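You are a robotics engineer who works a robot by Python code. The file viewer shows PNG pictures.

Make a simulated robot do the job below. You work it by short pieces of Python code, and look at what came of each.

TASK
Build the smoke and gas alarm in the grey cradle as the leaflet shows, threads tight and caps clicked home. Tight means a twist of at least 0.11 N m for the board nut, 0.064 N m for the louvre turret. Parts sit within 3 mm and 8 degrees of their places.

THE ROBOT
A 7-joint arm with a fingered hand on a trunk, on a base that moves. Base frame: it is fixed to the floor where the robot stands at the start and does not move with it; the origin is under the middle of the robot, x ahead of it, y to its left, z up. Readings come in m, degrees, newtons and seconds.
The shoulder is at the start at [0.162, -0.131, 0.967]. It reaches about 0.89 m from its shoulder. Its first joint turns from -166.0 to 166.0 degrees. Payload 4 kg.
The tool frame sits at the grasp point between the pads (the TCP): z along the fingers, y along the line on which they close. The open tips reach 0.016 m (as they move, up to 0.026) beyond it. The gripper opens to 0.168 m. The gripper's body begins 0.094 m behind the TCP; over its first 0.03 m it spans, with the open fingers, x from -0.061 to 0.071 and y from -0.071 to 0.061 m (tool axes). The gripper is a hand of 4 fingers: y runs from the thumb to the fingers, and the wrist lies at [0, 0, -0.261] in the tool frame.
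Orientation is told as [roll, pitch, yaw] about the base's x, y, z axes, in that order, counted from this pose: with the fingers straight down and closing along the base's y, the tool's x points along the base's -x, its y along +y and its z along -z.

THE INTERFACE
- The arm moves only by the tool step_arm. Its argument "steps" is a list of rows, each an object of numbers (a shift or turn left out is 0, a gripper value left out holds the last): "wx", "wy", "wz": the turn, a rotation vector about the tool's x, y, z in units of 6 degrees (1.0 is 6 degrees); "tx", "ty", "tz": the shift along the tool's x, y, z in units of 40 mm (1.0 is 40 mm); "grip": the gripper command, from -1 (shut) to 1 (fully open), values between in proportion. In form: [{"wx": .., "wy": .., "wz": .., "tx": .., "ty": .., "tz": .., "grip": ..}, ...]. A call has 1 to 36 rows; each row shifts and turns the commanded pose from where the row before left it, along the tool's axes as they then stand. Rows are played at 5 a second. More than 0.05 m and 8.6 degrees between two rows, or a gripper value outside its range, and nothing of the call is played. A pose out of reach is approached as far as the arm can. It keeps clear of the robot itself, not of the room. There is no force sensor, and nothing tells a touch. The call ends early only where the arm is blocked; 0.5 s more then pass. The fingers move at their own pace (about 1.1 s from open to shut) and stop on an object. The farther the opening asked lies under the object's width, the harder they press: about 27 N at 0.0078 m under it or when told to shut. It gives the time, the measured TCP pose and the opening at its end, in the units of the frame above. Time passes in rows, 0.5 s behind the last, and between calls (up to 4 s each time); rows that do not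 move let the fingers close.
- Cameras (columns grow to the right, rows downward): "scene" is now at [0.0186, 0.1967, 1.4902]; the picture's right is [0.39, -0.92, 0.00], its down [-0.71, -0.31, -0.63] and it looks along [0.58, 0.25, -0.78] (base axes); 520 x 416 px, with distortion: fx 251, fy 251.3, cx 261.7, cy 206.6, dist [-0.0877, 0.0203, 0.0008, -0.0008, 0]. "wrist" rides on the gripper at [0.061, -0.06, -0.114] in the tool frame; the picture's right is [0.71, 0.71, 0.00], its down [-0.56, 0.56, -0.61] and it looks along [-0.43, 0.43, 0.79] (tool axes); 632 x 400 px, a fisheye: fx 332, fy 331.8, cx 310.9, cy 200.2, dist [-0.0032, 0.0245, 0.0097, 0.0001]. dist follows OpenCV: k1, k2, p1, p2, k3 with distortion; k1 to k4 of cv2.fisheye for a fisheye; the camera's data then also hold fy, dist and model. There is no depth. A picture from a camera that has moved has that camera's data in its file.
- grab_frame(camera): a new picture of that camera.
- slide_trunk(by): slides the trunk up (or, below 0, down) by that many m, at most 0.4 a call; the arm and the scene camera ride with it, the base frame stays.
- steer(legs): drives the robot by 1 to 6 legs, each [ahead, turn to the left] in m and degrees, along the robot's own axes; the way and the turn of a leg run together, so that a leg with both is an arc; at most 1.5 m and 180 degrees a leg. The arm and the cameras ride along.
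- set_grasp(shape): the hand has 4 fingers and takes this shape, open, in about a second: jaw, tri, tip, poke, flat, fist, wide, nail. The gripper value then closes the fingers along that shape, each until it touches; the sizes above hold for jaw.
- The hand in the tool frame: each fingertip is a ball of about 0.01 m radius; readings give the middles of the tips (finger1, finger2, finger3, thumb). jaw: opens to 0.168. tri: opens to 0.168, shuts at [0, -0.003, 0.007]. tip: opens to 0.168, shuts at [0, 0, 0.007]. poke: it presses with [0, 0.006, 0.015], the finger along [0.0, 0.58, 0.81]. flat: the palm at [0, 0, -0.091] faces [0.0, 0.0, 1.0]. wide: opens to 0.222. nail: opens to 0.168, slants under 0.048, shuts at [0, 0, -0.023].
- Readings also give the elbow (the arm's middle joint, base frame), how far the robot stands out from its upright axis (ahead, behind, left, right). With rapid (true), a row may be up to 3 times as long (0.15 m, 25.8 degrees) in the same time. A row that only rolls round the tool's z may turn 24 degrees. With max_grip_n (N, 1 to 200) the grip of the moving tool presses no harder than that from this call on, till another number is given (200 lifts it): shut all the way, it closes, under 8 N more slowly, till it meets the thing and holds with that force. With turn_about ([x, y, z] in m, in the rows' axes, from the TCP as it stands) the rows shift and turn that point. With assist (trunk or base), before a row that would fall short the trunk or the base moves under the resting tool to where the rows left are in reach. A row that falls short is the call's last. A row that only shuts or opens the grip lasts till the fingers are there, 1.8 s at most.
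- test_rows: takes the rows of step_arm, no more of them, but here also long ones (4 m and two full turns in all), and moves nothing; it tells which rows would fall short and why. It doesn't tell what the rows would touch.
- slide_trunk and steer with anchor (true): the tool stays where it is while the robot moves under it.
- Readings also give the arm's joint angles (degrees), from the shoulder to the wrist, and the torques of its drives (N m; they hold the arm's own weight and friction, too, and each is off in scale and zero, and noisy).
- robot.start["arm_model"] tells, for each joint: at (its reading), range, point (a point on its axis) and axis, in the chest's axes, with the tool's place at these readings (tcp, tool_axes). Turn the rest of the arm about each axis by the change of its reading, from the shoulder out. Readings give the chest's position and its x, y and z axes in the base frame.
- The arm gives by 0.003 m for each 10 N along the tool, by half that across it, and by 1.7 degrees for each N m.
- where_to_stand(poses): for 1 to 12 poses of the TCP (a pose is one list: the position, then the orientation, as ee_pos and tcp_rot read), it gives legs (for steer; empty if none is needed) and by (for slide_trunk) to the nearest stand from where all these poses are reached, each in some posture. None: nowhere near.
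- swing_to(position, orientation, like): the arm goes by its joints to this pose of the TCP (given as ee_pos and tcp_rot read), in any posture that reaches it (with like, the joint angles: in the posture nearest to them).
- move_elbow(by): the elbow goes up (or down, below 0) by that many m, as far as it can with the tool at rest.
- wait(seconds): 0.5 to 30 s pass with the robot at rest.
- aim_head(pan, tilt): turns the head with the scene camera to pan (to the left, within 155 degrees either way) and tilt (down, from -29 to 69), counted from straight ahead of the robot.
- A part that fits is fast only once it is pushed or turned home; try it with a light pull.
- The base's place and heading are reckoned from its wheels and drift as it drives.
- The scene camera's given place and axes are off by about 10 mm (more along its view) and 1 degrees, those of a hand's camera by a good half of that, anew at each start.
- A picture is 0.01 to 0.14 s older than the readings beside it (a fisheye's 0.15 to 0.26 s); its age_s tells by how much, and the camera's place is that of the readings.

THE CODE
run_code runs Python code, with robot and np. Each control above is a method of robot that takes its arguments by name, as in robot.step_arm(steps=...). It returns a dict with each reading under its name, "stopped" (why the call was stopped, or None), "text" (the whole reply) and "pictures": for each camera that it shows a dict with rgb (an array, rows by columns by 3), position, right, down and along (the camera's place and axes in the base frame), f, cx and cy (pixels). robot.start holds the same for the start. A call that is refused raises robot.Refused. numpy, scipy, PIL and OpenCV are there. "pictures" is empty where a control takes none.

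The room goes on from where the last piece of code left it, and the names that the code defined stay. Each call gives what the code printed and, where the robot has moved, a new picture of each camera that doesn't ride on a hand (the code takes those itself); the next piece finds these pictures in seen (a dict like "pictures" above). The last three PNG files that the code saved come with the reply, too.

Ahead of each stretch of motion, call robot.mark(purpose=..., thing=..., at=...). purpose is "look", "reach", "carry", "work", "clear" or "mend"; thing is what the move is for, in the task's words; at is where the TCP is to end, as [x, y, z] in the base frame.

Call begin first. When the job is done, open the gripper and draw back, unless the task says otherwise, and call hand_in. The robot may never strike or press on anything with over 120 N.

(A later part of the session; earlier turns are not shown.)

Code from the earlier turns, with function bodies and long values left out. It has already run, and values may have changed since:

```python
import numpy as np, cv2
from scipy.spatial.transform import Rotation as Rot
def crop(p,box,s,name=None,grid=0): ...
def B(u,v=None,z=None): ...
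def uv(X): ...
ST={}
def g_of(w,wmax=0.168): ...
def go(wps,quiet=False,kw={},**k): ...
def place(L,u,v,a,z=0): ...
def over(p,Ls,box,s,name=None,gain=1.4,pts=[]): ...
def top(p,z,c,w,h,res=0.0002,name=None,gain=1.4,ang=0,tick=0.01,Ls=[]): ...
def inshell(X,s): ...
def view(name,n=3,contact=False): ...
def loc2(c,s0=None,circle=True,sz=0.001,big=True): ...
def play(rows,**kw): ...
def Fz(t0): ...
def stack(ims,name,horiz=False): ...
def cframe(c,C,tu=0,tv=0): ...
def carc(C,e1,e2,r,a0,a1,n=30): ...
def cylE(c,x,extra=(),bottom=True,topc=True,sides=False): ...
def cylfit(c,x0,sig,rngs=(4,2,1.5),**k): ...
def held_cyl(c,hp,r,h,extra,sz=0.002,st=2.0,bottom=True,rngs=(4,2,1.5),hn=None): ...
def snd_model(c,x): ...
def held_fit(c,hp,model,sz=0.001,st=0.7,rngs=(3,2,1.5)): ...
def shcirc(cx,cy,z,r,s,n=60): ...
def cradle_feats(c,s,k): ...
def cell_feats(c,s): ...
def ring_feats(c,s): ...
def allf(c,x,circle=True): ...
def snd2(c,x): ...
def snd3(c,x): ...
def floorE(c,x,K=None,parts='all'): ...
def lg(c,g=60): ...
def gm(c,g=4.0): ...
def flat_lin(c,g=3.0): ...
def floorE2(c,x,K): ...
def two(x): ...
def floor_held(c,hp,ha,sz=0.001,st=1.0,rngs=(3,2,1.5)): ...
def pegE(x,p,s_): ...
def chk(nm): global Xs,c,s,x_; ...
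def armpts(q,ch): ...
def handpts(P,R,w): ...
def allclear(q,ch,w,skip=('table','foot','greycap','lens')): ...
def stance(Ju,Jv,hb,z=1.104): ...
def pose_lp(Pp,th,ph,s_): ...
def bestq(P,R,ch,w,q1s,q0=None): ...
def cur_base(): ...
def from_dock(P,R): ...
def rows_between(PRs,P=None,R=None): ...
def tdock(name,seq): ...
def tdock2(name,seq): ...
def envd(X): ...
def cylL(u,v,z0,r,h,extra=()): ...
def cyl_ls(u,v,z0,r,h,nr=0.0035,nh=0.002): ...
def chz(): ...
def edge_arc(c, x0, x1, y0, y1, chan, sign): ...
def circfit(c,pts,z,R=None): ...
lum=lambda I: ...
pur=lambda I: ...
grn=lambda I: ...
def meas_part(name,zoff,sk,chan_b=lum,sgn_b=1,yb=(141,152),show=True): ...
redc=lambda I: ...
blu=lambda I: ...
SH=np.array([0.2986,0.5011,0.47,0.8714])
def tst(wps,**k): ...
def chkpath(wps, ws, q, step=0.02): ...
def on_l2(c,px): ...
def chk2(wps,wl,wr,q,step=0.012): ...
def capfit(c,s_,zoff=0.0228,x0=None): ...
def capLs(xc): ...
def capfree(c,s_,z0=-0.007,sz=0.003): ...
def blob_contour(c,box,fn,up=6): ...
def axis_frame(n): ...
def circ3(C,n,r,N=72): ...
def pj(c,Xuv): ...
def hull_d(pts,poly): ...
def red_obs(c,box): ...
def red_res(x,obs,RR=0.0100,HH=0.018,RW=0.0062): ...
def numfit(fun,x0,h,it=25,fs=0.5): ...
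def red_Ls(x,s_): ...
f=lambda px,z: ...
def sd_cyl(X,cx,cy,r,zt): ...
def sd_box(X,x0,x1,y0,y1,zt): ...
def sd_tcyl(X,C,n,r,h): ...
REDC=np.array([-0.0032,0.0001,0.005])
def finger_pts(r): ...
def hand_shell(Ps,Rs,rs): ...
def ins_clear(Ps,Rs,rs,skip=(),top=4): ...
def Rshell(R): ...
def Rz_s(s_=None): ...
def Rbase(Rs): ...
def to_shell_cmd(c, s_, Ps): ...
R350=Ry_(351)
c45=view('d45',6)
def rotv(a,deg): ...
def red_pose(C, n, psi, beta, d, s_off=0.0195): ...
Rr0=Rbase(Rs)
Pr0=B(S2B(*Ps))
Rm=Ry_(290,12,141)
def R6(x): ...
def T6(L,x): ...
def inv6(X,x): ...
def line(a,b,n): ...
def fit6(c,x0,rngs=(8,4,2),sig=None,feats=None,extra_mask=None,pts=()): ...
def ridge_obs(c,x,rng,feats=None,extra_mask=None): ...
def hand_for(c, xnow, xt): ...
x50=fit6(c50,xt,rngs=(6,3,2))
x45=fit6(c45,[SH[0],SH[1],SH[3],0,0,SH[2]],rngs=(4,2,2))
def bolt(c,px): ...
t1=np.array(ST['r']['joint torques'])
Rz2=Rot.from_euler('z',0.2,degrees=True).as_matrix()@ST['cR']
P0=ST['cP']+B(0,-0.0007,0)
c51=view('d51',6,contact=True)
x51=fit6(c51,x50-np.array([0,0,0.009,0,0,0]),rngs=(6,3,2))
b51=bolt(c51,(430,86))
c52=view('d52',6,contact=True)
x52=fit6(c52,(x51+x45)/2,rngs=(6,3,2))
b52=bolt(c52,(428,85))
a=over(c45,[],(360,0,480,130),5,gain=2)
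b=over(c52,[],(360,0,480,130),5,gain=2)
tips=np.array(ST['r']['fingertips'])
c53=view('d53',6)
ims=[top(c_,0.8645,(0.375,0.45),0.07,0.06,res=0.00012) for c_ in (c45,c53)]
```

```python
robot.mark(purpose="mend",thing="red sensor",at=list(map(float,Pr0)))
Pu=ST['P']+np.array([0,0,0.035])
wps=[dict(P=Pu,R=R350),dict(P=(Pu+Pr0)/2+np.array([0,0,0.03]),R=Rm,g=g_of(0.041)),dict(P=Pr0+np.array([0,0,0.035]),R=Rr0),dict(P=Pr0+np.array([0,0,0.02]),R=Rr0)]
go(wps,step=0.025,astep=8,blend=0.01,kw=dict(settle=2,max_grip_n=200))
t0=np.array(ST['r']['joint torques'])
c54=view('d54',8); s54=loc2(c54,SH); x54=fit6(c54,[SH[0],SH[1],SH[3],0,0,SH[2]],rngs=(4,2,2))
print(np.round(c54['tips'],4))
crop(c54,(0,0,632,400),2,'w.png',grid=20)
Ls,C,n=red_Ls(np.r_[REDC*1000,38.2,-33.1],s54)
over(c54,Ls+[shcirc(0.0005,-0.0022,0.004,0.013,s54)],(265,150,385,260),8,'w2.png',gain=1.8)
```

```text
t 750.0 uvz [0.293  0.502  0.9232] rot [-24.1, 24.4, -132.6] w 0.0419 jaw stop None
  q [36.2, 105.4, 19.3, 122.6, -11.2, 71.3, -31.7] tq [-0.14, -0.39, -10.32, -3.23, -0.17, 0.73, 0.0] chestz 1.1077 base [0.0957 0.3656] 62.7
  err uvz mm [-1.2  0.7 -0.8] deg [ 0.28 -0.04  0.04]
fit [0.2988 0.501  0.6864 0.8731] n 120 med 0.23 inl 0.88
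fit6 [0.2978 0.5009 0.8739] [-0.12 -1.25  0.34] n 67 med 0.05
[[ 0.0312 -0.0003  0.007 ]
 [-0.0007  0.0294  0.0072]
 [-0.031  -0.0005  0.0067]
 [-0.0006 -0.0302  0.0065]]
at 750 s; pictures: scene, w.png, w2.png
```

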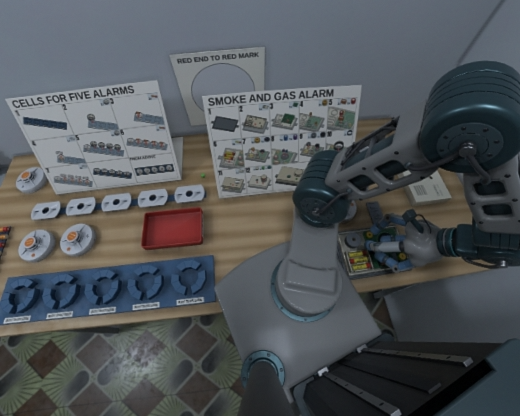

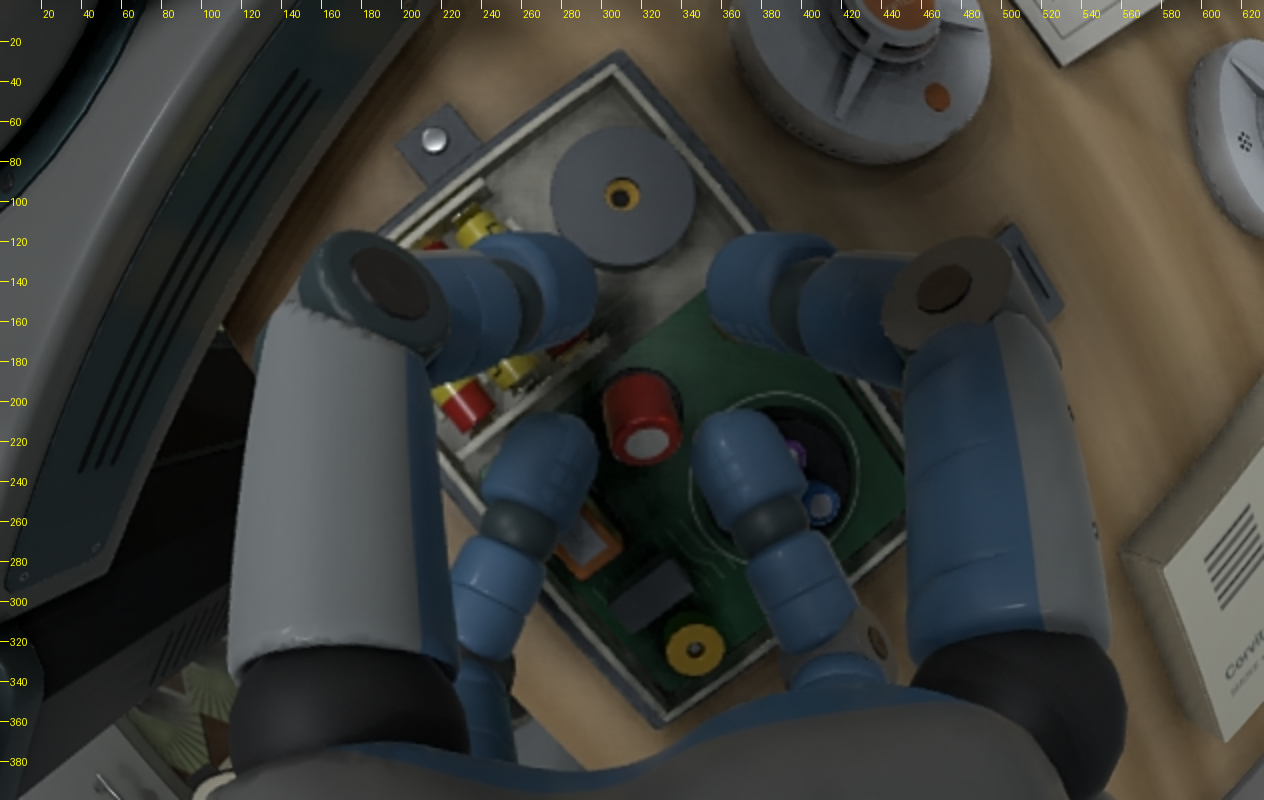

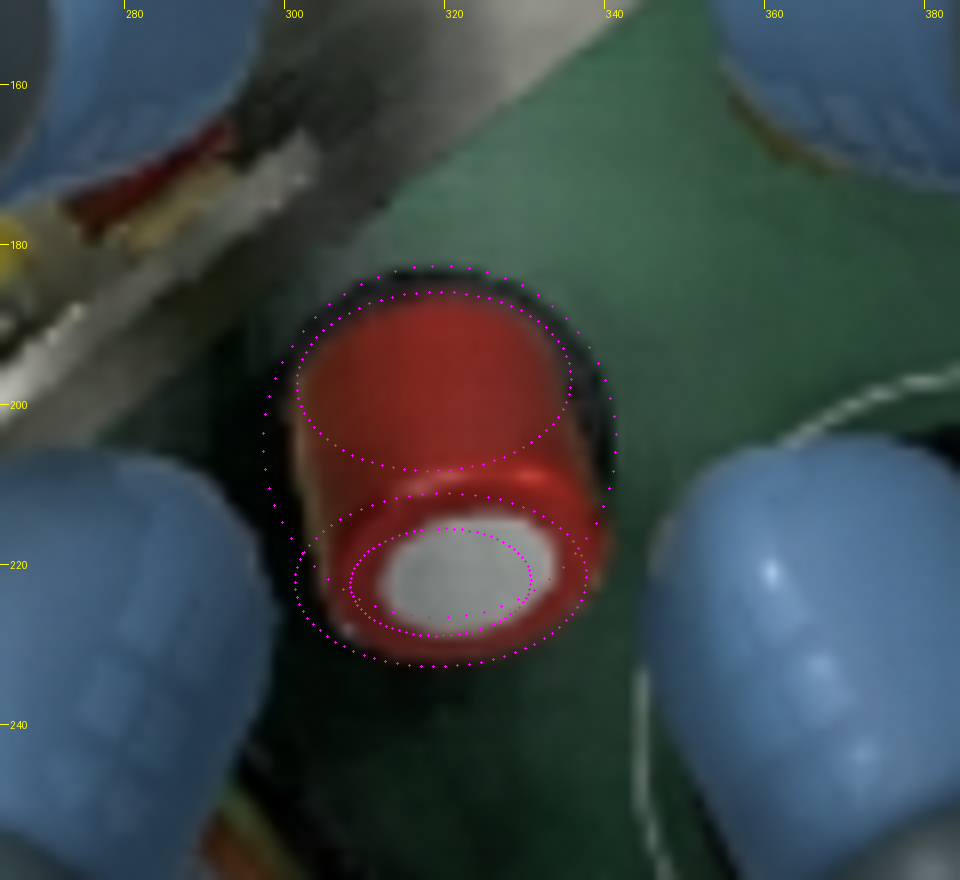

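```python
def fit_red(c,s_,box,x0,zprior=None):
    ob=[(c,s_,*red_obs(c,box))]
    def fun(x):
        r=red_res(np.r_[x[:3]/1000,x[3:5]],ob,RR=0.0099,RW=0.00602)
        n=np.array([np.tan(np.radians(x[3])),np.tan(np.radians(x[4])),1.]); n/=np.linalg.norm(n)
        zl=x[2]-9.9*np.sqrt(1-n[2]**2)
        return np.r_[r,[] if zprior is None else [(zl-zprior)*2]*3]
    x,res=numfit(fun,x0,[.2,.2,.2,.5,.5])
    Ls,C,n=red_Ls(x,s_); b_=circ3(C,n,0.0099)
    print('base',np.round(C,4),'tilt',round(np.degrees(np.arccos(n[2])),1),'dir',round(np.degrees(np.arctan2(n[1],n[0])),1),'low',np.round(b_[np.argmin(b_[:,2])],4),'med',round(np.median(np.abs(res)),2))
    return x,Ls,C,n
xr_,Ls,REDC,REDN=fit_red(c54,s54,(294,180,346,238),[-3,0,5,40,-25],zprior=-2)
over(c54,Ls+[shcirc(0.0005,-0.0022,0.004,0.013,s54)],(285,170,355,245),12,'w2.png',gain=1.8)
for psi in (-5,0,5,10,15):
  for beta in (8,14):
        Ps,Rs,pin=red_pose(REDC,REDN,psi,beta,0.002)
        print(psi,beta,ins_clear(Ps,Rs,[0.0297]*4,skip=('red',),top=4))
```

```text
base [-0.0029 -0.0011  0.0043] tilt 39.9 dir -26.1 low [ 0.0039 -0.0043 -0.0021] med 0.21
-5 8 [(-3.0, 'purple', 'f1.2'), (-2.4, 'brown', 'f2.1'), (-0.4, 'floor', 'f1.1'), (2.8, 'ring', 'f1.0')]
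-5 14 [(-2.1, 'brown', 'f2.0'), (-2.0, 'purple', 'f1.2'), (-0.2, 'floor', 'f1.0'), (2.9, 'ring', 'f1.0')]
0 8 [(-4.0, 'brown', 'f2.1'), (-2.0, 'purple', 'f1.2'), (1.0, 'floor', 'f1.1'), (3.5, 'ring', 'f1.0')]
0 14 [(-3.8, 'brown', 'f2.0'), (-0.9, 'purple', 'f1.2'), (1.3, 'floor', 'f1.0'), (3.6, 'ring', 'f1.0')]
5 8 [(-5.4, 'brown', 'f2.0'), (-0.7, 'purple', 'f1.2'), (2.6, 'floor', 'f1.1'), (3.5, 'ring', 'f2.0')]
5 14 [(-5.4, 'brown', 'f2.0'), (0.5, 'purple', 'f1.2'), (2.9, 'floor', 'f1.0'), (3.6, 'ring', 'f2.0')]
10 8 [(-6.7, 'brown', 'f2.0'), (0.8, 'purple', 'f1.2'), (2.8, 'ring', 'f2.0'), (4.1, 'board', 'f2.0')]
10 14 [(-6.7, 'brown', 'f2.0'), (2.2, 'purple', 'f1.2'), (3.0, 'ring', 'f2.0'), (4.3, 'board', 'f2.0')]
15 8 [(-7.9, 'brown', 'f2.1'), (2.3, 'ring', 'f2.0'), (2.7, 'purple', 'f1.2'), (3.0, 'board', 'f2.0')]
15 14 [(-7.4, 'brown', 'f2.0'), (2.4, 'ring', 'f2.0'), (3.2, 'board', 'f2.0'), (4.1, 'purple', 'f1.2')]
at 750 s; pictures: w2.png
```

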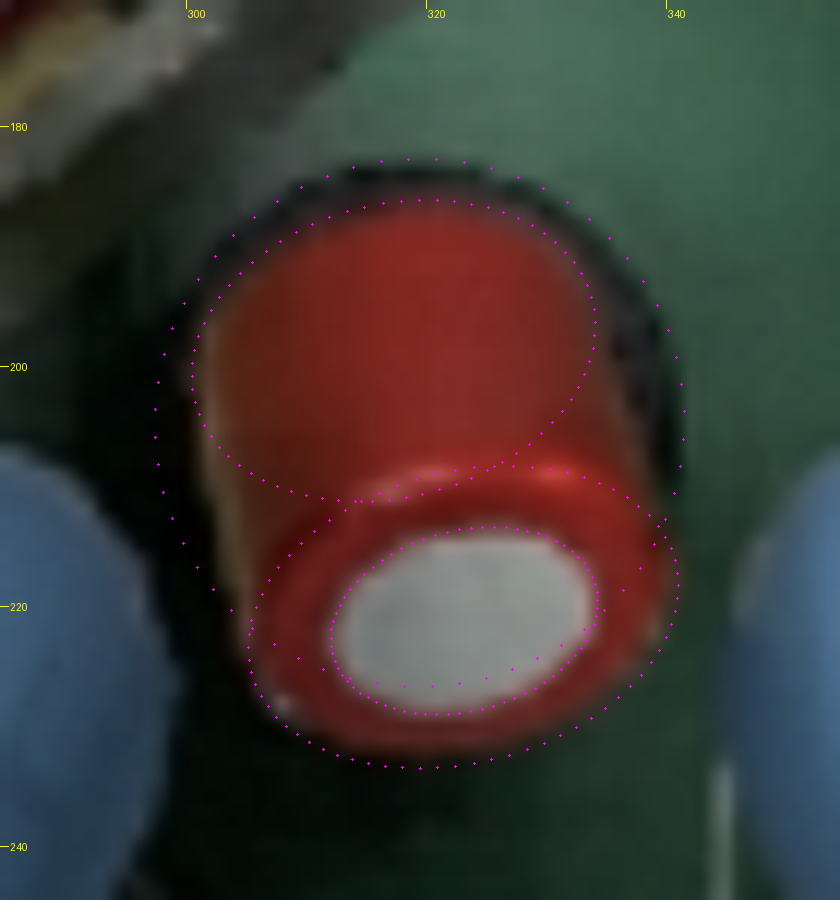

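```python
def pair_pose(pin,az,alpha,roll,s_off=0.0195):
    e=np.array([np.cos(np.radians(az)),np.sin(np.radians(az)),0]); p_=np.cross([0,0,1],e)
    Qa=rotv(p_,alpha); up=Qa@np.array([0,0,1.]); f=Qa@e
    Qr=rotv(f,roll); up=Qr@up; p_=Qr@p_
    z=-up; g=np.cross(f,z); Rs=np.stack([(g-f)/np.sqrt(2),(g+f)/np.sqrt(2),z],1)
    if np.linalg.det(Rs)<0: g=-g; Rs=np.stack([(g-f)/np.sqrt(2),(g+f)/np.sqrt(2),z],1)
    return pin-f*s_off-z*0.0068,Rs,p_
out=[]
for az in (-50,-45,-40,-35,-30):
  for alpha in (28,32):
    for roll in (-8,-4,0,4,8):
      for d in (0.0025,0.004):
        pin=REDC+REDN*(0.018-d)
        Ps,Rs,p_=pair_pose(pin,az,alpha,roll)
        skew=np.degrees(np.arcsin(p_@REDN))
        a=ins_clear(Ps,Rs,[0.0295]*4,skip=('red',),top=3)
        if abs(skew)<8.5 and d>=0.0175*abs(np.sin(np.radians(skew)))+0.0005: out.append((a[0][0],az,alpha,roll,d,round(skew,1),a))
for o in sorted(out,reverse=True)[:10]: print(o)
```

```text
(-1.6, -40, 32, -4, 0.0025, np.float64(4.9), [(-1.6, 'floor', 'f1.0'), (-1.5, 'purple', 'f1.2'), (-1.2, 'brown', 'f2.1')])
(-1.6, -40, 28, -4, 0.0025, np.float64(4.9), [(-1.6, 'floor', 'f1.0'), (-1.1, 'purple', 'f1.2'), (-0.6, 'brown', 'f2.1')])
(-1.9, -40, 28, -4, 0.004, np.float64(4.9), [(-1.9, 'purple', 'f1.2'), (-1.8, 'floor', 'f1.0'), (-1.0, 'brown', 'f2.1')])
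(-2.2, -35, 28, -4, 0.0025, np.float64(1.8), [(-2.2, 'purple', 'f1.2'), (-1.6, 'brown', 'f2.1'), (-0.8, 'floor', 'f1.0')])
(-2.3, -40, 32, -4, 0.004, np.float64(4.9), [(-2.3, 'purple', 'f1.2'), (-2.0, 'floor', 'f1.1'), (-1.6, 'brown', 'f2.1')])
(-2.5, -35, 28, 0, 0.0025, np.float64(5.7), [(-2.5, 'brown', 'f2.1'), (-0.4, 'purple', 'f1.2'), (-0.2, 'floor', 'f1.0')])
(-2.5, -45, 32, -4, 0.004, np.float64(8.0), [(-2.5, 'floor', 'f1.0'), (-0.6, 'purple', 'f1.2'), (-0.1, 'brown', 'f2.1')])
(-2.5, -45, 28, -4, 0.004, np.float64(8.0), [(-2.5, 'floor', 'f1.0'), (-0.4, 'purple', 'f1.2'), (0.5, 'brown', 'f2.1')])
(-2.7, -45, 32, -8, 0.0025, np.float64(4.0), [(-2.7, 'floor', 'f1.0'), (-1.6, 'purple', 'f1.2'), (0.5, 'brown', 'f2.1')])
(-2.8, -30, 28, -4, 0.0025, np.float64(-1.4), [(-2.8, 'purple', 'f1.2'), (-2.3, 'brown', 'f2.0'), (-0.2, 'floor', 'f1.1')])
at 750 s; pictures: none, as the robot has not moved
```

```python
pin=REDC+REDN*(0.018-0.003)
Ps,Rs,p_=pair_pose(pin,-41,29,-4)
print(pin,Ps,ins_clear(Ps,Rs,[0.029]*4,top=5))
Rr1=Rbase(Rs)
Pc=to_shell_cmd(c54,s54,Ps+np.array([0,0,0.007]))
go([dict(P=Pc+np.array([0,0,0.008]),R=Rr1,g=g_of(0.0385)),dict(P=Pc,R=Rr1)],step=0.005,astep=3,blend=0.002,kw=dict(settle=3))
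t0=np.array(ST['r']['joint torques'])
c55=view('d55',8); s55=loc2(c55,s54)
tipsS=np.array([inshell(uv(c55['tP']+c55['tR']@t),s55) for t in np.array(c55['tips'])]); print(np.round(tipsS,4))
mid=(tipsS[1]+tipsS[2])/2; print('mid',mid,'pin',pin,'d',np.round((pin-mid)*1e3,1),'half',np.linalg.norm(tipsS[1]-tipsS[2])/2)
Ls,C,n=red_Ls(xr_,s55)
over(c55,Ls+[shcirc(0.0005,-0.0022,0.004,0.013,s55)],(255,150,395,270),7,'w2.png',gain=1.8)
```

```text
[ 0.0057 -0.0053  0.0158] [-0.0044  0.0041  0.0312] [(-1.4, 'floor', 'f1.0'), (-1.0, 'purple', 'f1.2'), (-0.9, 'red', 'f1.0'), (-0.5, 'brown', 'f2.1'), (2.4, 'ring', 'f1.0')]
t 751.9 uvz [0.2939 0.5054 0.9107] rot [-23.9, 17.3, -133.3] w 0.0396 jaw stop None
  q [32.1, 103.4, 19.0, 123.5, -5.4, 66.6, -28.7] tq [0.35, 0.05, -10.95, -3.38, -0.08, 0.75, -0.02] chestz 1.1077 base [0.0957 0.3656] 62.7
  err uvz mm [-1.3  1.3 -0.6] deg [-0.14  0.03 -0.08]
fit [0.2987 0.5013 0.3809 0.8736] n 98 med 0.11 inl 0.96
[[-0.008   0.0336  0.0401]
 [ 0.0188  0.01    0.02  ]
 [-0.0066 -0.0224  0.023 ]
 [-0.033   0.0009  0.0441]]
mid [ 0.0061 -0.0062  0.0215] pin [ 0.0057 -0.0053  0.0158] d [-0.4  0.9 -5.7] half 0.020615103686375175
at 752 s; pictures: scene, w2.png
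```

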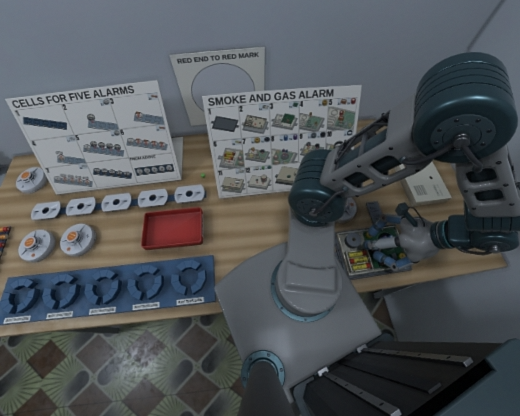

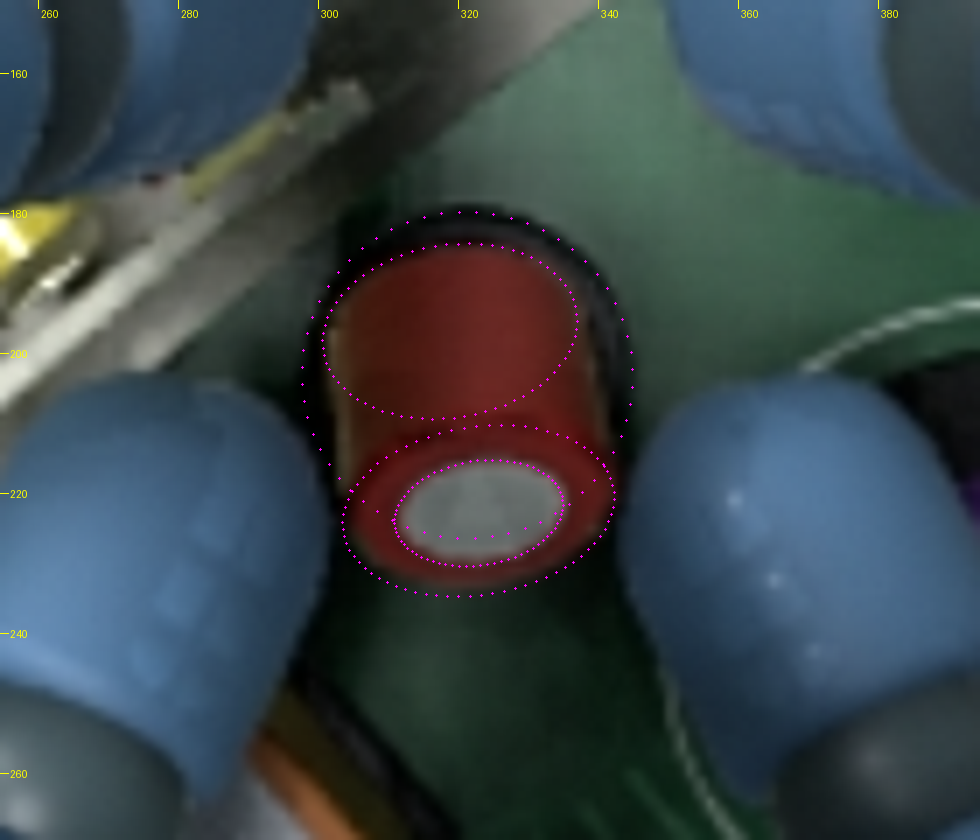

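```python
go([dict(P=ST['cP']+B(-0.0004,0.0006,-0.0057),R=Rr1)],step=0.002,kw=dict(settle=1)); print(Fz(t0))
r=play([dict(grip=-1)]*6,max_grip_n=4)
c56=view('d56',8); s56=loc2(c56,s55); print(Fz(t0),np.round(c56['tips'],4))
tipsS=np.array([inshell(uv(c56['tP']+c56['tR']@t),s56) for t in np.array(c56['tips'])]); print(np.round(tipsS,4))
mid=(tipsS[1]+tipsS[2])/2; print('mid',mid,'half',np.linalg.norm(tipsS[1]-tipsS[2])/2)
Ls,C,n=red_Ls(xr_,s56)
over(c56,Ls+[shcirc(0.0005,-0.0022,0.004,0.013,s56)],(255,150,395,270),7,'w2.png',gain=1.8)
crop(c56,(0,0,632,400),2,'w.png',grid=20)
```

```text
t 753.3 uvz [0.2941 0.5052 0.9044] rot [-23.9, 17.4, -133.3] w 0.0396 jaw stop None
  q [32.2, 103.3, 19.9, 123.6, -5.2, 65.7, -28.9] tq [0.54, -0.14, -10.53, -3.22, -0.04, 0.73, -0.01] chestz 1.1077 base [0.0957 0.3656] 62.7
  err uvz mm [-0.7  0.5 -1.2] deg [-0.04  0.03 -0.08]
[ 0.4 -0.   0.9]
t 759.4 q7 -28.8 P [0.2942 0.5053 0.9044] err [-0.6  0.6 -1.2] tq [0.26, -0.08, -10.88, -3.54, -0.09, 0.75, -0.02] tips [[10, 0, 6], [0, 25, 7], [-25, 0, 7], [0, -11, 6]]
fit [0.2983 0.5019 0.3647 0.8731] n 114 med 0.1 inl 0.96
[-0.2 -0.1 -0.2] [[ 0.0103 -0.0005  0.0064]
 [-0.0004  0.0251  0.0073]
 [-0.0248 -0.0005  0.007 ]
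 [-0.0004 -0.0106  0.0064]]
[[-0.0075  0.0149  0.0302]
 [ 0.0157  0.0086  0.0163]
 [-0.007  -0.0184  0.0192]
 [-0.0165  0.0032  0.0309]]
mid [ 0.0043 -0.0049  0.0177] half 0.017683396167026275
at 761 s; pictures: scene, w2.png, w.png
```

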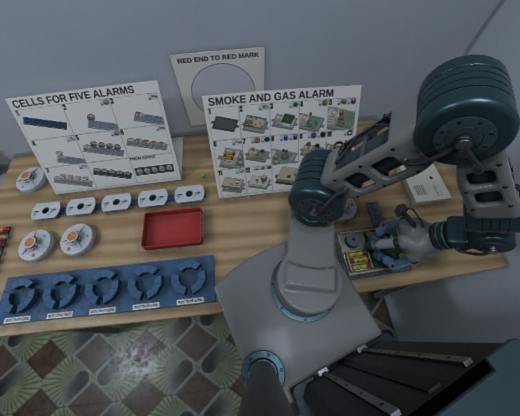

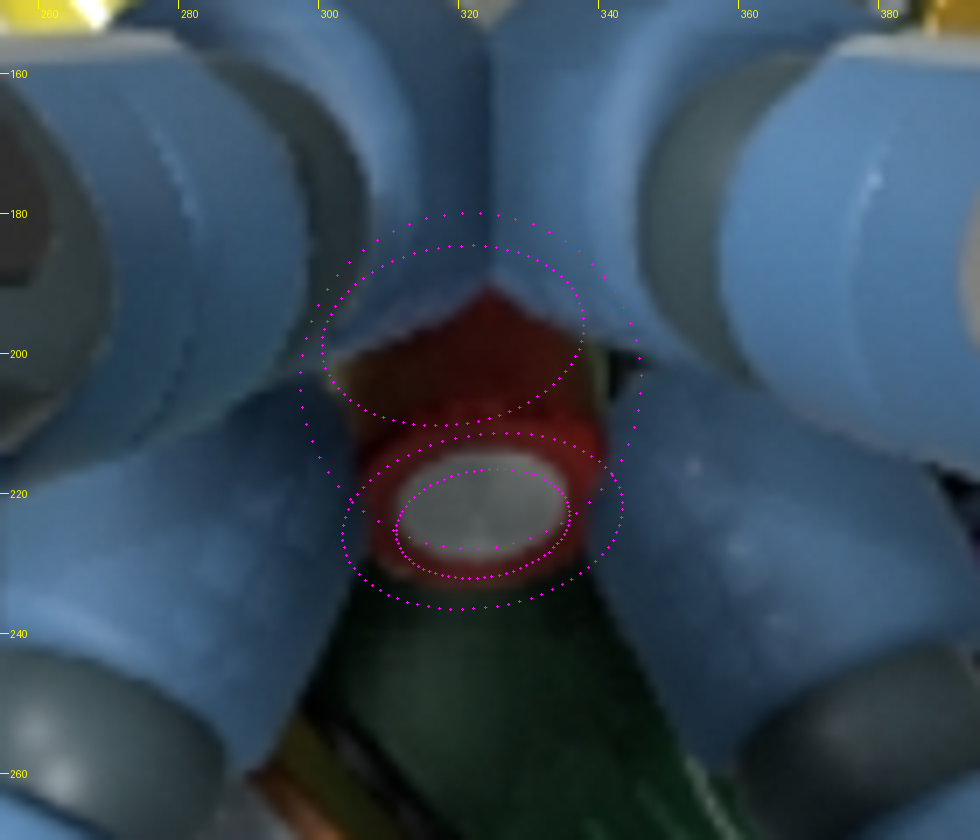

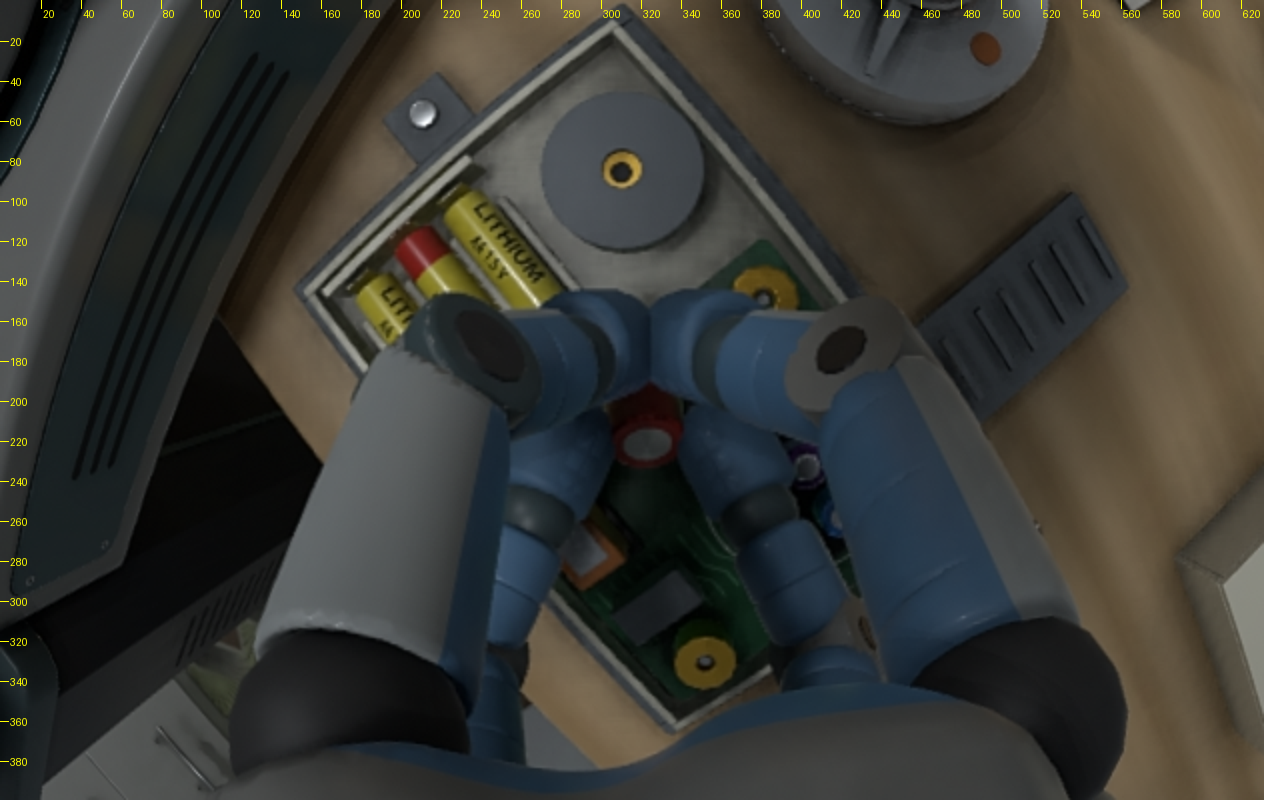

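```python
def disc_fit(c,s_,box,x0,mid=None):
    x0_,y0_,x1_,y1_=box
    I=c['rgb'][y0_:y1_,x0_:x1_].astype(float); gmax=np.percentile(I[...,1],97); gmin=np.percentile(I[...,1][I[...,0]>1.6*I[...,1]],50)
    wh=blob_contour(c,box,lambda I:np.minimum(I[...,1]-0.5*(0.9*gmax+gmin),I[...,0]-0.85*I[...,1]))[::5]
    def parts(x):
        n=np.array([np.tan(np.radians(x[3])),np.tan(np.radians(x[4])),1.]); n/=np.linalg.norm(n); return x[:3]/1000,n
    def fun(x):
        T,n=parts(x)
        r=list(hull_d(wh,pj(c,place(circ3(T,n,x[5]/1000),*s_))))
        r+=[(x[5]-6.02)*6]
        if mid is not None: r+=[((T-mid)@n*1000-mid_d)*3]
        return np.array(r)
    x,res=numfit(fun,x0,[.2,.2,.2,.5,.5,.05]); T,n=parts(x); C=T-n*0.018; b_=circ3(C,n,0.0099)
    print('top',np.round(T,4),'base',np.round(C,4),'tilt',round(np.degrees(np.arccos(n[2])),1),'dir',round(np.degrees(np.arctan2(n[1],n[0])),1),'low',np.round(b_[np.argmin(b_[:,2])],4),'med',round(np.median(np.abs(res)),2),'R',round(x[5],2))
    if mid is not None:
        v_=mid-T; print('pinch below top',round(-v_@n*1e3,1),'off axis',np.round((v_-(v_@n)*n)*1e3,1))
    return x,C,n
mid_d=2.5
xd_,C56,n56=disc_fit(c56,s56,(306,208,342,234),[5.5,-5,19,36,-22,6],mid)
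Ls,_,_=red_Ls(np.r_[C56*1000,xd_[3:5]],s56)
over(c56,Ls+[shcirc(0.0005,-0.0022,0.004,0.013,s56)],(285,175,360,245),12,'w2.png',gain=2.2)
```

```text
top [ 0.0061 -0.0051  0.0196] base [-0.0036 -0.0001  0.0053] tilt 37.5 dir -27.2 low [ 0.0035 -0.0033 -0.0007] med 0.13 R 5.96
pinch below top 2.5 off axis [-0.4 -0.5  0.1]
at 761 s; pictures: w2.png
```

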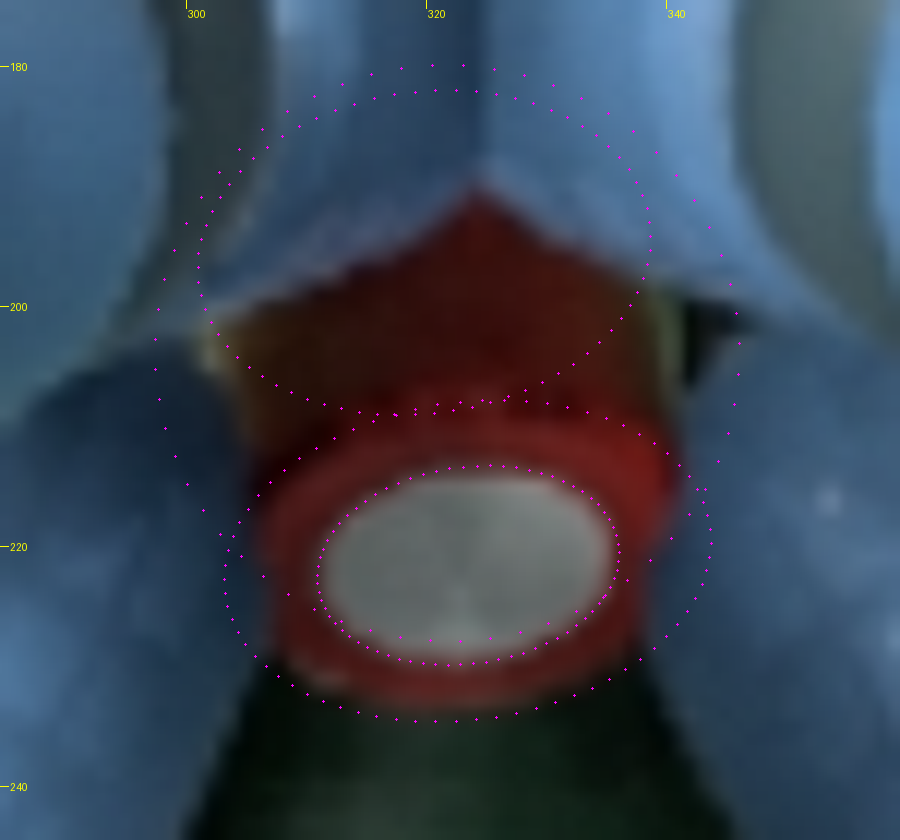

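```python
SC=np.array([0.0005,-0.0022,0])
def hand_now(c,s_):
    return inshell(uv(c['tP']),s_), Rz_s(s_).T@np.array([uv(c['tR'][:,i]) for i in range(3)]).T
def red_target(Hp,HR,C,n,th,zl,gap=0.0004,spin_=0,dirdeg=None):
    d0=np.degrees(np.arctan2(n[1],n[0])); d1=d0+spin_ if dirdeg is None else dirdeg
    e=np.array([np.cos(np.radians(d1)),np.sin(np.radians(d1)),0]); t=np.radians(th)
    n1=e*np.sin(t)+np.array([0,0,np.cos(t)])
    Qs=rotv([0,0,1],spin_); ns=Qs@n
    ax=np.cross(ns,n1); Q=(rotv(ax,np.degrees(np.arcsin(np.linalg.norm(ax)))) if np.linalg.norm(ax)>1e-6 else np.eye(3))@Qs
    rho=0.0108-(0.004-zl)*np.tan(t)-gap
    low=SC+e*rho+np.array([0,0,zl]); lo=e*np.cos(t)-np.array([0,0,np.sin(t)])
    C1=low-lo*0.0099
    return C1+Q@(Hp-C),Q@HR,C1,n1
Hp,HR=hand_now(c56,s56)
for th,zl,sp in ((37.5,0.0005,0),(28,0.0003,-3),(19,0.0,-6),(12,-0.0005,-9),(8,-0.0005,-9),(8,0.001,-9),(8,-0.0005,0),(5,0.001,0)):
    P1,R1,C1,n1=red_target(Hp,HR,C56,n56,th,zl,spin_=sp)
    print(th,zl,sp,np.round(P1,4),'hand tilt',np.round(np.degrees(-R1[:2,2]),1),'held',ins_clear(P1,R1,[0.0103,0.025,0.025,0.0103],skip=('red',),top=2),'open',ins_clear(P1,R1,[0.029]*4,skip=('red',),top=3))
```

```text
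37.5 0.0005 0 [-0.0002  0.0014  0.0337] hand tilt [ 23.6 -15.1] held [(1.5, 'brown', 'f2.1'), (2.1, 'floor', 'f1.0')] open [(-1.2, 'brown', 'f2.0'), (-1.1, 'floor', 'f1.0'), (0.6, 'purple', 'f1.1')]
28 0.0003 -3 [-0.004   0.0037  0.0314] hand tilt [ 15.3 -11.9] held [(3.2, 'brown', 'f2.1'), (3.2, 'floor', 'f1.0')] open [(0.3, 'floor', 'f1.0'), (1.1, 'brown', 'f2.0'), (2.4, 'purple', 'f1.1')]
19 0.0 -6 [-0.0071  0.0062  0.0283] hand tilt [ 7.4 -8. ] held [(3.7, 'ring', 'f2.0'), (4.0, 'floor', 'f1.0')] open [(1.2, 'floor', 'f1.0'), (3.5, 'brown', 'f2.0'), (3.9, 'purple', 'f1.1')]
12 -0.0005 -9 [-0.009   0.0083  0.0252] hand tilt [ 1.4 -4.2] held [(1.7, 'wallR', 'f3.0'), (2.2, 'ring', 'f2.0')] open [(0.2, 'nut1', 'f0.0'), (0.3, 'grey', 'f3.0'), (1.5, 'floor', 'f1.0')]
8 -0.0005 -9 [-0.0101  0.0091  0.0235] hand tilt [-1.8 -1.9] held [(-0.1, 'wallR', 'f3.0'), (1.5, 'ring', 'f2.0')] open [(-3.0, 'grey', 'f3.0'), (-2.6, 'nut1', 'f0.0'), (1.2, 'wallR', 'f2.0')]
8 0.001 -9 [-0.01   0.009  0.025] hand tilt [-1.8 -1.9] held [(1.1, 'wallR', 'f3.0'), (2.9, 'ring', 'f2.0')] open [(-1.6, 'grey', 'f3.0'), (-1.1, 'nut1', 'f0.0'), (2.4, 'wallR', 'f2.0')]
8 -0.0005 0 [-0.0118  0.0073  0.0235] hand tilt [-1.5 -2.1] held [(-1.5, 'wallR', 'f3.0'), (1.5, 'ring', 'f2.0')] open [(-2.3, 'nut1', 'f0.0'), (0.5, 'grey', 'f3.0'), (2.4, 'floor', 'f1.0')]
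5 0.001 0 [-0.0125  0.0077  0.0236] hand tilt [-4.2 -0.8] held [(-1.7, 'wallR', 'f3.0'), (2.3, 'ring', 'f2.0')] open [(-2.8, 'nut1', 'f0.0'), (-0.3, 'grey', 'f3.0'), (2.2, 'cells', 'f3.0')]
at 761 s; pictures: none, as the robot has not moved
```

```python
def cmd_for(c,s_,P1,R1):
    Hp,HR=hand_now(c,s_)
    dR=Rbase(R1)@Rbase(HR).T
    return dict(P=ST['cP']+B(Rz_s(s_)@(P1-Hp)),R=dR@ST['cR'])
wps=[]
for th,zl,sp in ((36,0.0008,0),(28,0.0006,-3),(19,0.0003,-6)):
    P1,R1,C1,n1=red_target(Hp,HR,C56,n56,th,zl,spin_=sp); wps.append(cmd_for(c56,s56,P1,R1))
go(wps,step=0.0025,astep=3,blend=0.001,kw=dict(settle=2))
c57=view('d57',8); s57=loc2(c57,s56); print(Fz(t0),np.round(c57['tips'],4))
tipsS=np.array([inshell(uv(c57['tP']+c57['tR']@t),s57) for t in np.array(c57['tips'])]); mid=(tipsS[1]+tipsS[2])/2
T1=C1+n1*0.018
xd_,C57,n57=disc_fit(c57,s57,(306,208,342,234),np.r_[T1*1000,np.degrees(np.arctan(n1[:2]/n1[2])),6],mid)
print('planned base',C1)
Ls,_,_=red_Ls(np.r_[C57*1000,xd_[3:5]],s57)
over(c57,Ls+[shcirc(0.0005,-0.0022,0.004,0.013,s57)],(285,175,360,245),12,'w2.png',gain=2.2)
```

```text
t 765.7 uvz [0.2904 0.5078 0.9013] rot [-7.7, 8.2, -135.6] w 0.0099 jaw stop None
  q [22.6, 112.3, 6.2, 136.9, -5.6, 47.3, -23.2] tq [0.17, -0.24, -7.92, -3.43, -0.22, 0.51, -0.05] chestz 1.1077 base [0.0957 0.3656] 62.7
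  err uvz mm [-1.6  0.4 -0.4] deg [ 0.18  0.17 -0.  ]
fit [0.2989 0.5012 0.2535 0.8738] n 102 med 0.09 inl 0.98
[-0.9 -0.7  6.5] [[ 0.0103 -0.0005  0.0064]
 [ 0.      0.0238  0.0077]
 [-0.0248 -0.0005  0.007 ]
 [-0.0004 -0.0106  0.0064]]
top [ 0.0042 -0.0047  0.0194] base [-0.0001 -0.0011  0.0023] tilt 18.3 dir -40.0 low [ 0.0069 -0.0073 -0.0008] med 0.09 R 5.94
pinch below top 2.5 off axis [-1.3 -0.   0.3]
planned base [ 0.0003 -0.0021  0.0035]
at 769 s; pictures: scene, w2.png
```

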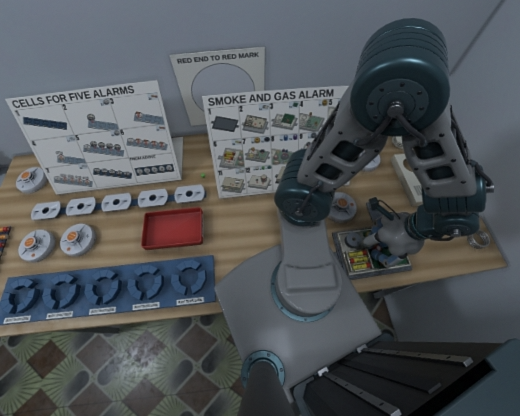

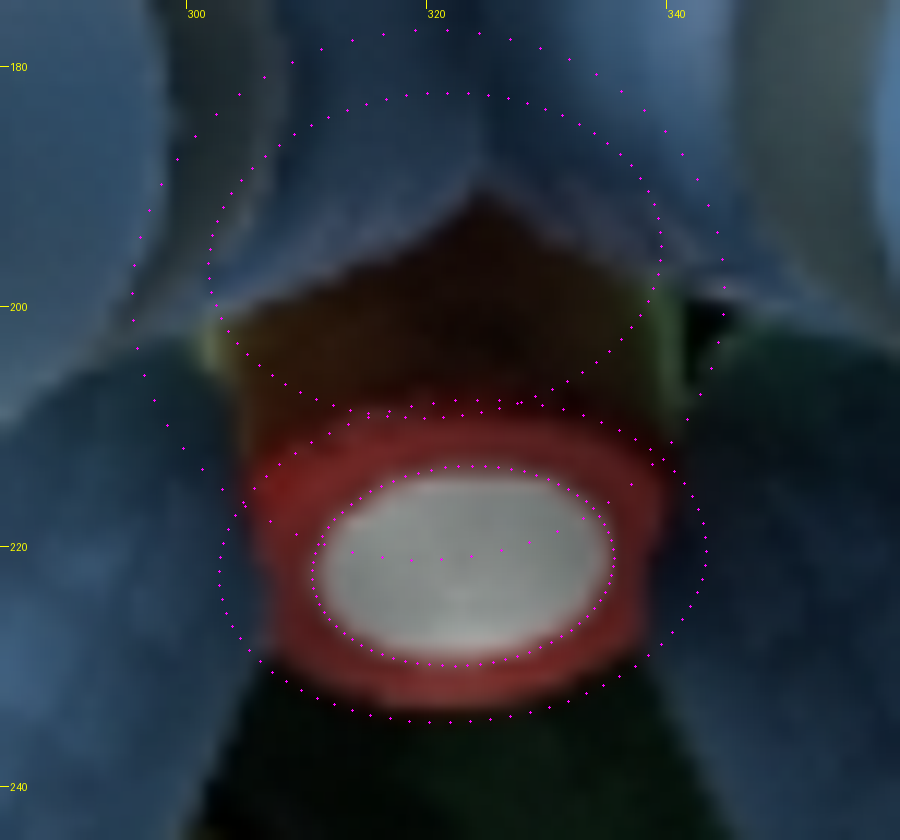

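```python
Hp,HR=hand_now(c57,s57)
P1,R1,C1,n1=red_target(Hp,HR,C57,n57,10,-0.0008,gap=0.0008,spin_=0)
print(ins_clear(P1,R1,[0.0103,0.025,0.025,0.0103],skip=('red',),top=2),ins_clear(P1,R1,[0.029]*4,skip=('red',),top=3))
t1=np.array(ST['r']['joint torques'])
go([cmd_for(c57,s57,P1,R1)],step=0.0025,astep=3,kw=dict(settle=3,max_grip_n=1.5))
c58=view('d58',8); s58=loc2(c58,s57); print(Fz(t1),np.round(c58['tips'],4))
tipsS=np.array([inshell(uv(c58['tP']+c58['tR']@t),s58) for t in np.array(c58['tips'])]); mid=(tipsS[1]+tipsS[2])/2; print(np.round(tipsS,4))
T1=C1+n1*0.018
xd_,C58,n58=disc_fit(c58,s58,(306,208,342,236),np.r_[T1*1000,np.degrees(np.arctan(n1[:2]/n1[2])),6],mid)
print('planned base',C1)
Ls,_,_=red_Ls(np.r_[C58*1000,xd_[3:5]],s58)
over(c58,Ls+[shcirc(0.0005,-0.0022,0.004,0.013,s58)],(285,175,360,245),12,'w2.png',gain=2.2)
```

```text
[(0.8, 'wallR', 'f3.0'), (2.2, 'ring', 'f2.0')] [(-1.1, 'nut1', 'f0.0'), (-0.2, 'grey', 'f3.0'), (1.8, 'floor', 'f1.0')]
t 772.5 uvz [0.2901 0.5097 0.897 ] rot [-1.1, 2.9, -135.0] w 0.0088 jaw stop None
  q [11.6, 117.4, 4.1, 139.0, -2.9, 39.1, -19.3] tq [0.35, -0.2, -7.42, -3.73, 0.03, -0.05, 0.0] chestz 1.1073 base [0.0957 0.3656] 62.7
  err uvz mm [ 0.7  0.7 -1.5] deg [ 0.17  0.07 -0.03]
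fit [0.2994 0.5015 0.2276 0.8735] n 101 med 0.1 inl 0.91
[-1.7  1.3  3.6] [[ 0.0111 -0.0005  0.0082]
 [ 0.0006  0.0254  0.0073]
 [-0.0249  0.0003  0.0078]
 [-0.0004 -0.0106  0.0064]]
[[-0.011   0.0196  0.017 ]
 [ 0.0148  0.009   0.0169]
 [-0.0104 -0.0164  0.0156]
 [-0.0211  0.0081  0.0184]]
top [ 0.0028 -0.0043  0.0186] base [ 0.0002 -0.0021  0.001 ] tilt 11.0 dir -40.6 low [ 0.0076 -0.0084 -0.0009] med 0.1 R 5.93
pinch below top 2.5 off axis [-0.2  0.3  0.1]
planned base [ 0.     -0.0018  0.0009]
at 775 s; pictures: scene, w2.png
```

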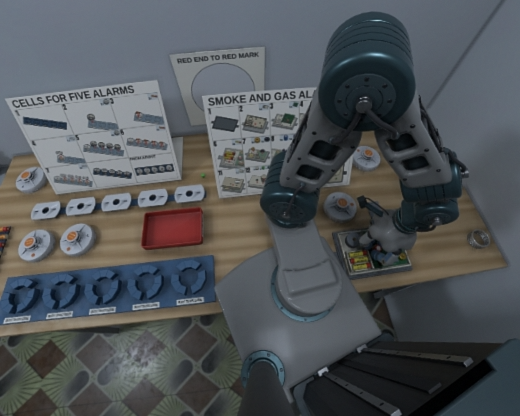

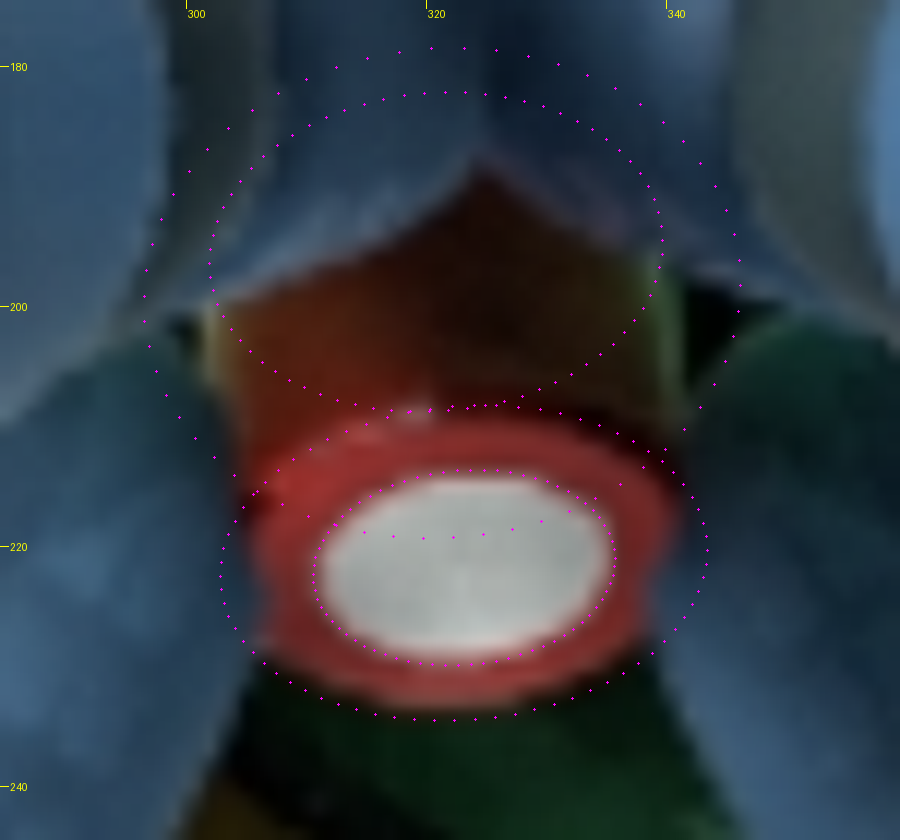

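```python
go([dict(P=ST['cP']+B(-0.0016,0.0014,0.0003),R=ST['cR'])],kw=dict(settle=1),quiet=True)
r=play([dict(grip=float(g_of(w_))) for w_ in (0.012,0.024,0.030,0.035,0.040,0.040)])
print(Fz(t1))
c59=view('d59',8); s59=loc2(c59,s58)
mid_d=2.5
xd_,C59,n59=disc_fit(c59,s59,(300,200,345,236),[0.5,-2.2,16,0,0,6],None)
Ls,_,_=red_Ls(np.array([0.5,-2.2,-2,0,0]),s59)
over(c59,Ls+[shcirc(0.0005,-0.0022,0.004,0.013,s59)],(280,160,365,245),11,'w2.png',gain=2.2)
crop(c59,(0,0,632,400),2,'w.png',grid=20)
```

```text
err uvz mm [-0.4  0.7 -0.9] deg [ 0.17  0.07 -0.03]
t 780.1 q7 -19.1 P [0.2872 0.5102 0.8983] err [-0.6 -0.2 -0.5] tq [0.12, -0.2, -7.22, -3.43, -0.14, 0.18, -0.02] tips [[32, 0, 7], [0, 31, 7], [-29, 0, 7], [-1, -30, 7]]
[-1.1  0.5  3.3]
fit [0.2994 0.502  0.2432 0.8736] n 85 med 0.16 inl 0.91
top [-0.     -0.0023  0.0158] base [ 0.0005 -0.0025 -0.0022] tilt 1.8 dir 162.2 low [-0.0088  0.0009 -0.0025] med 0.09 R 6.02
at 780 s; pictures: scene, w2.png, w.png
```

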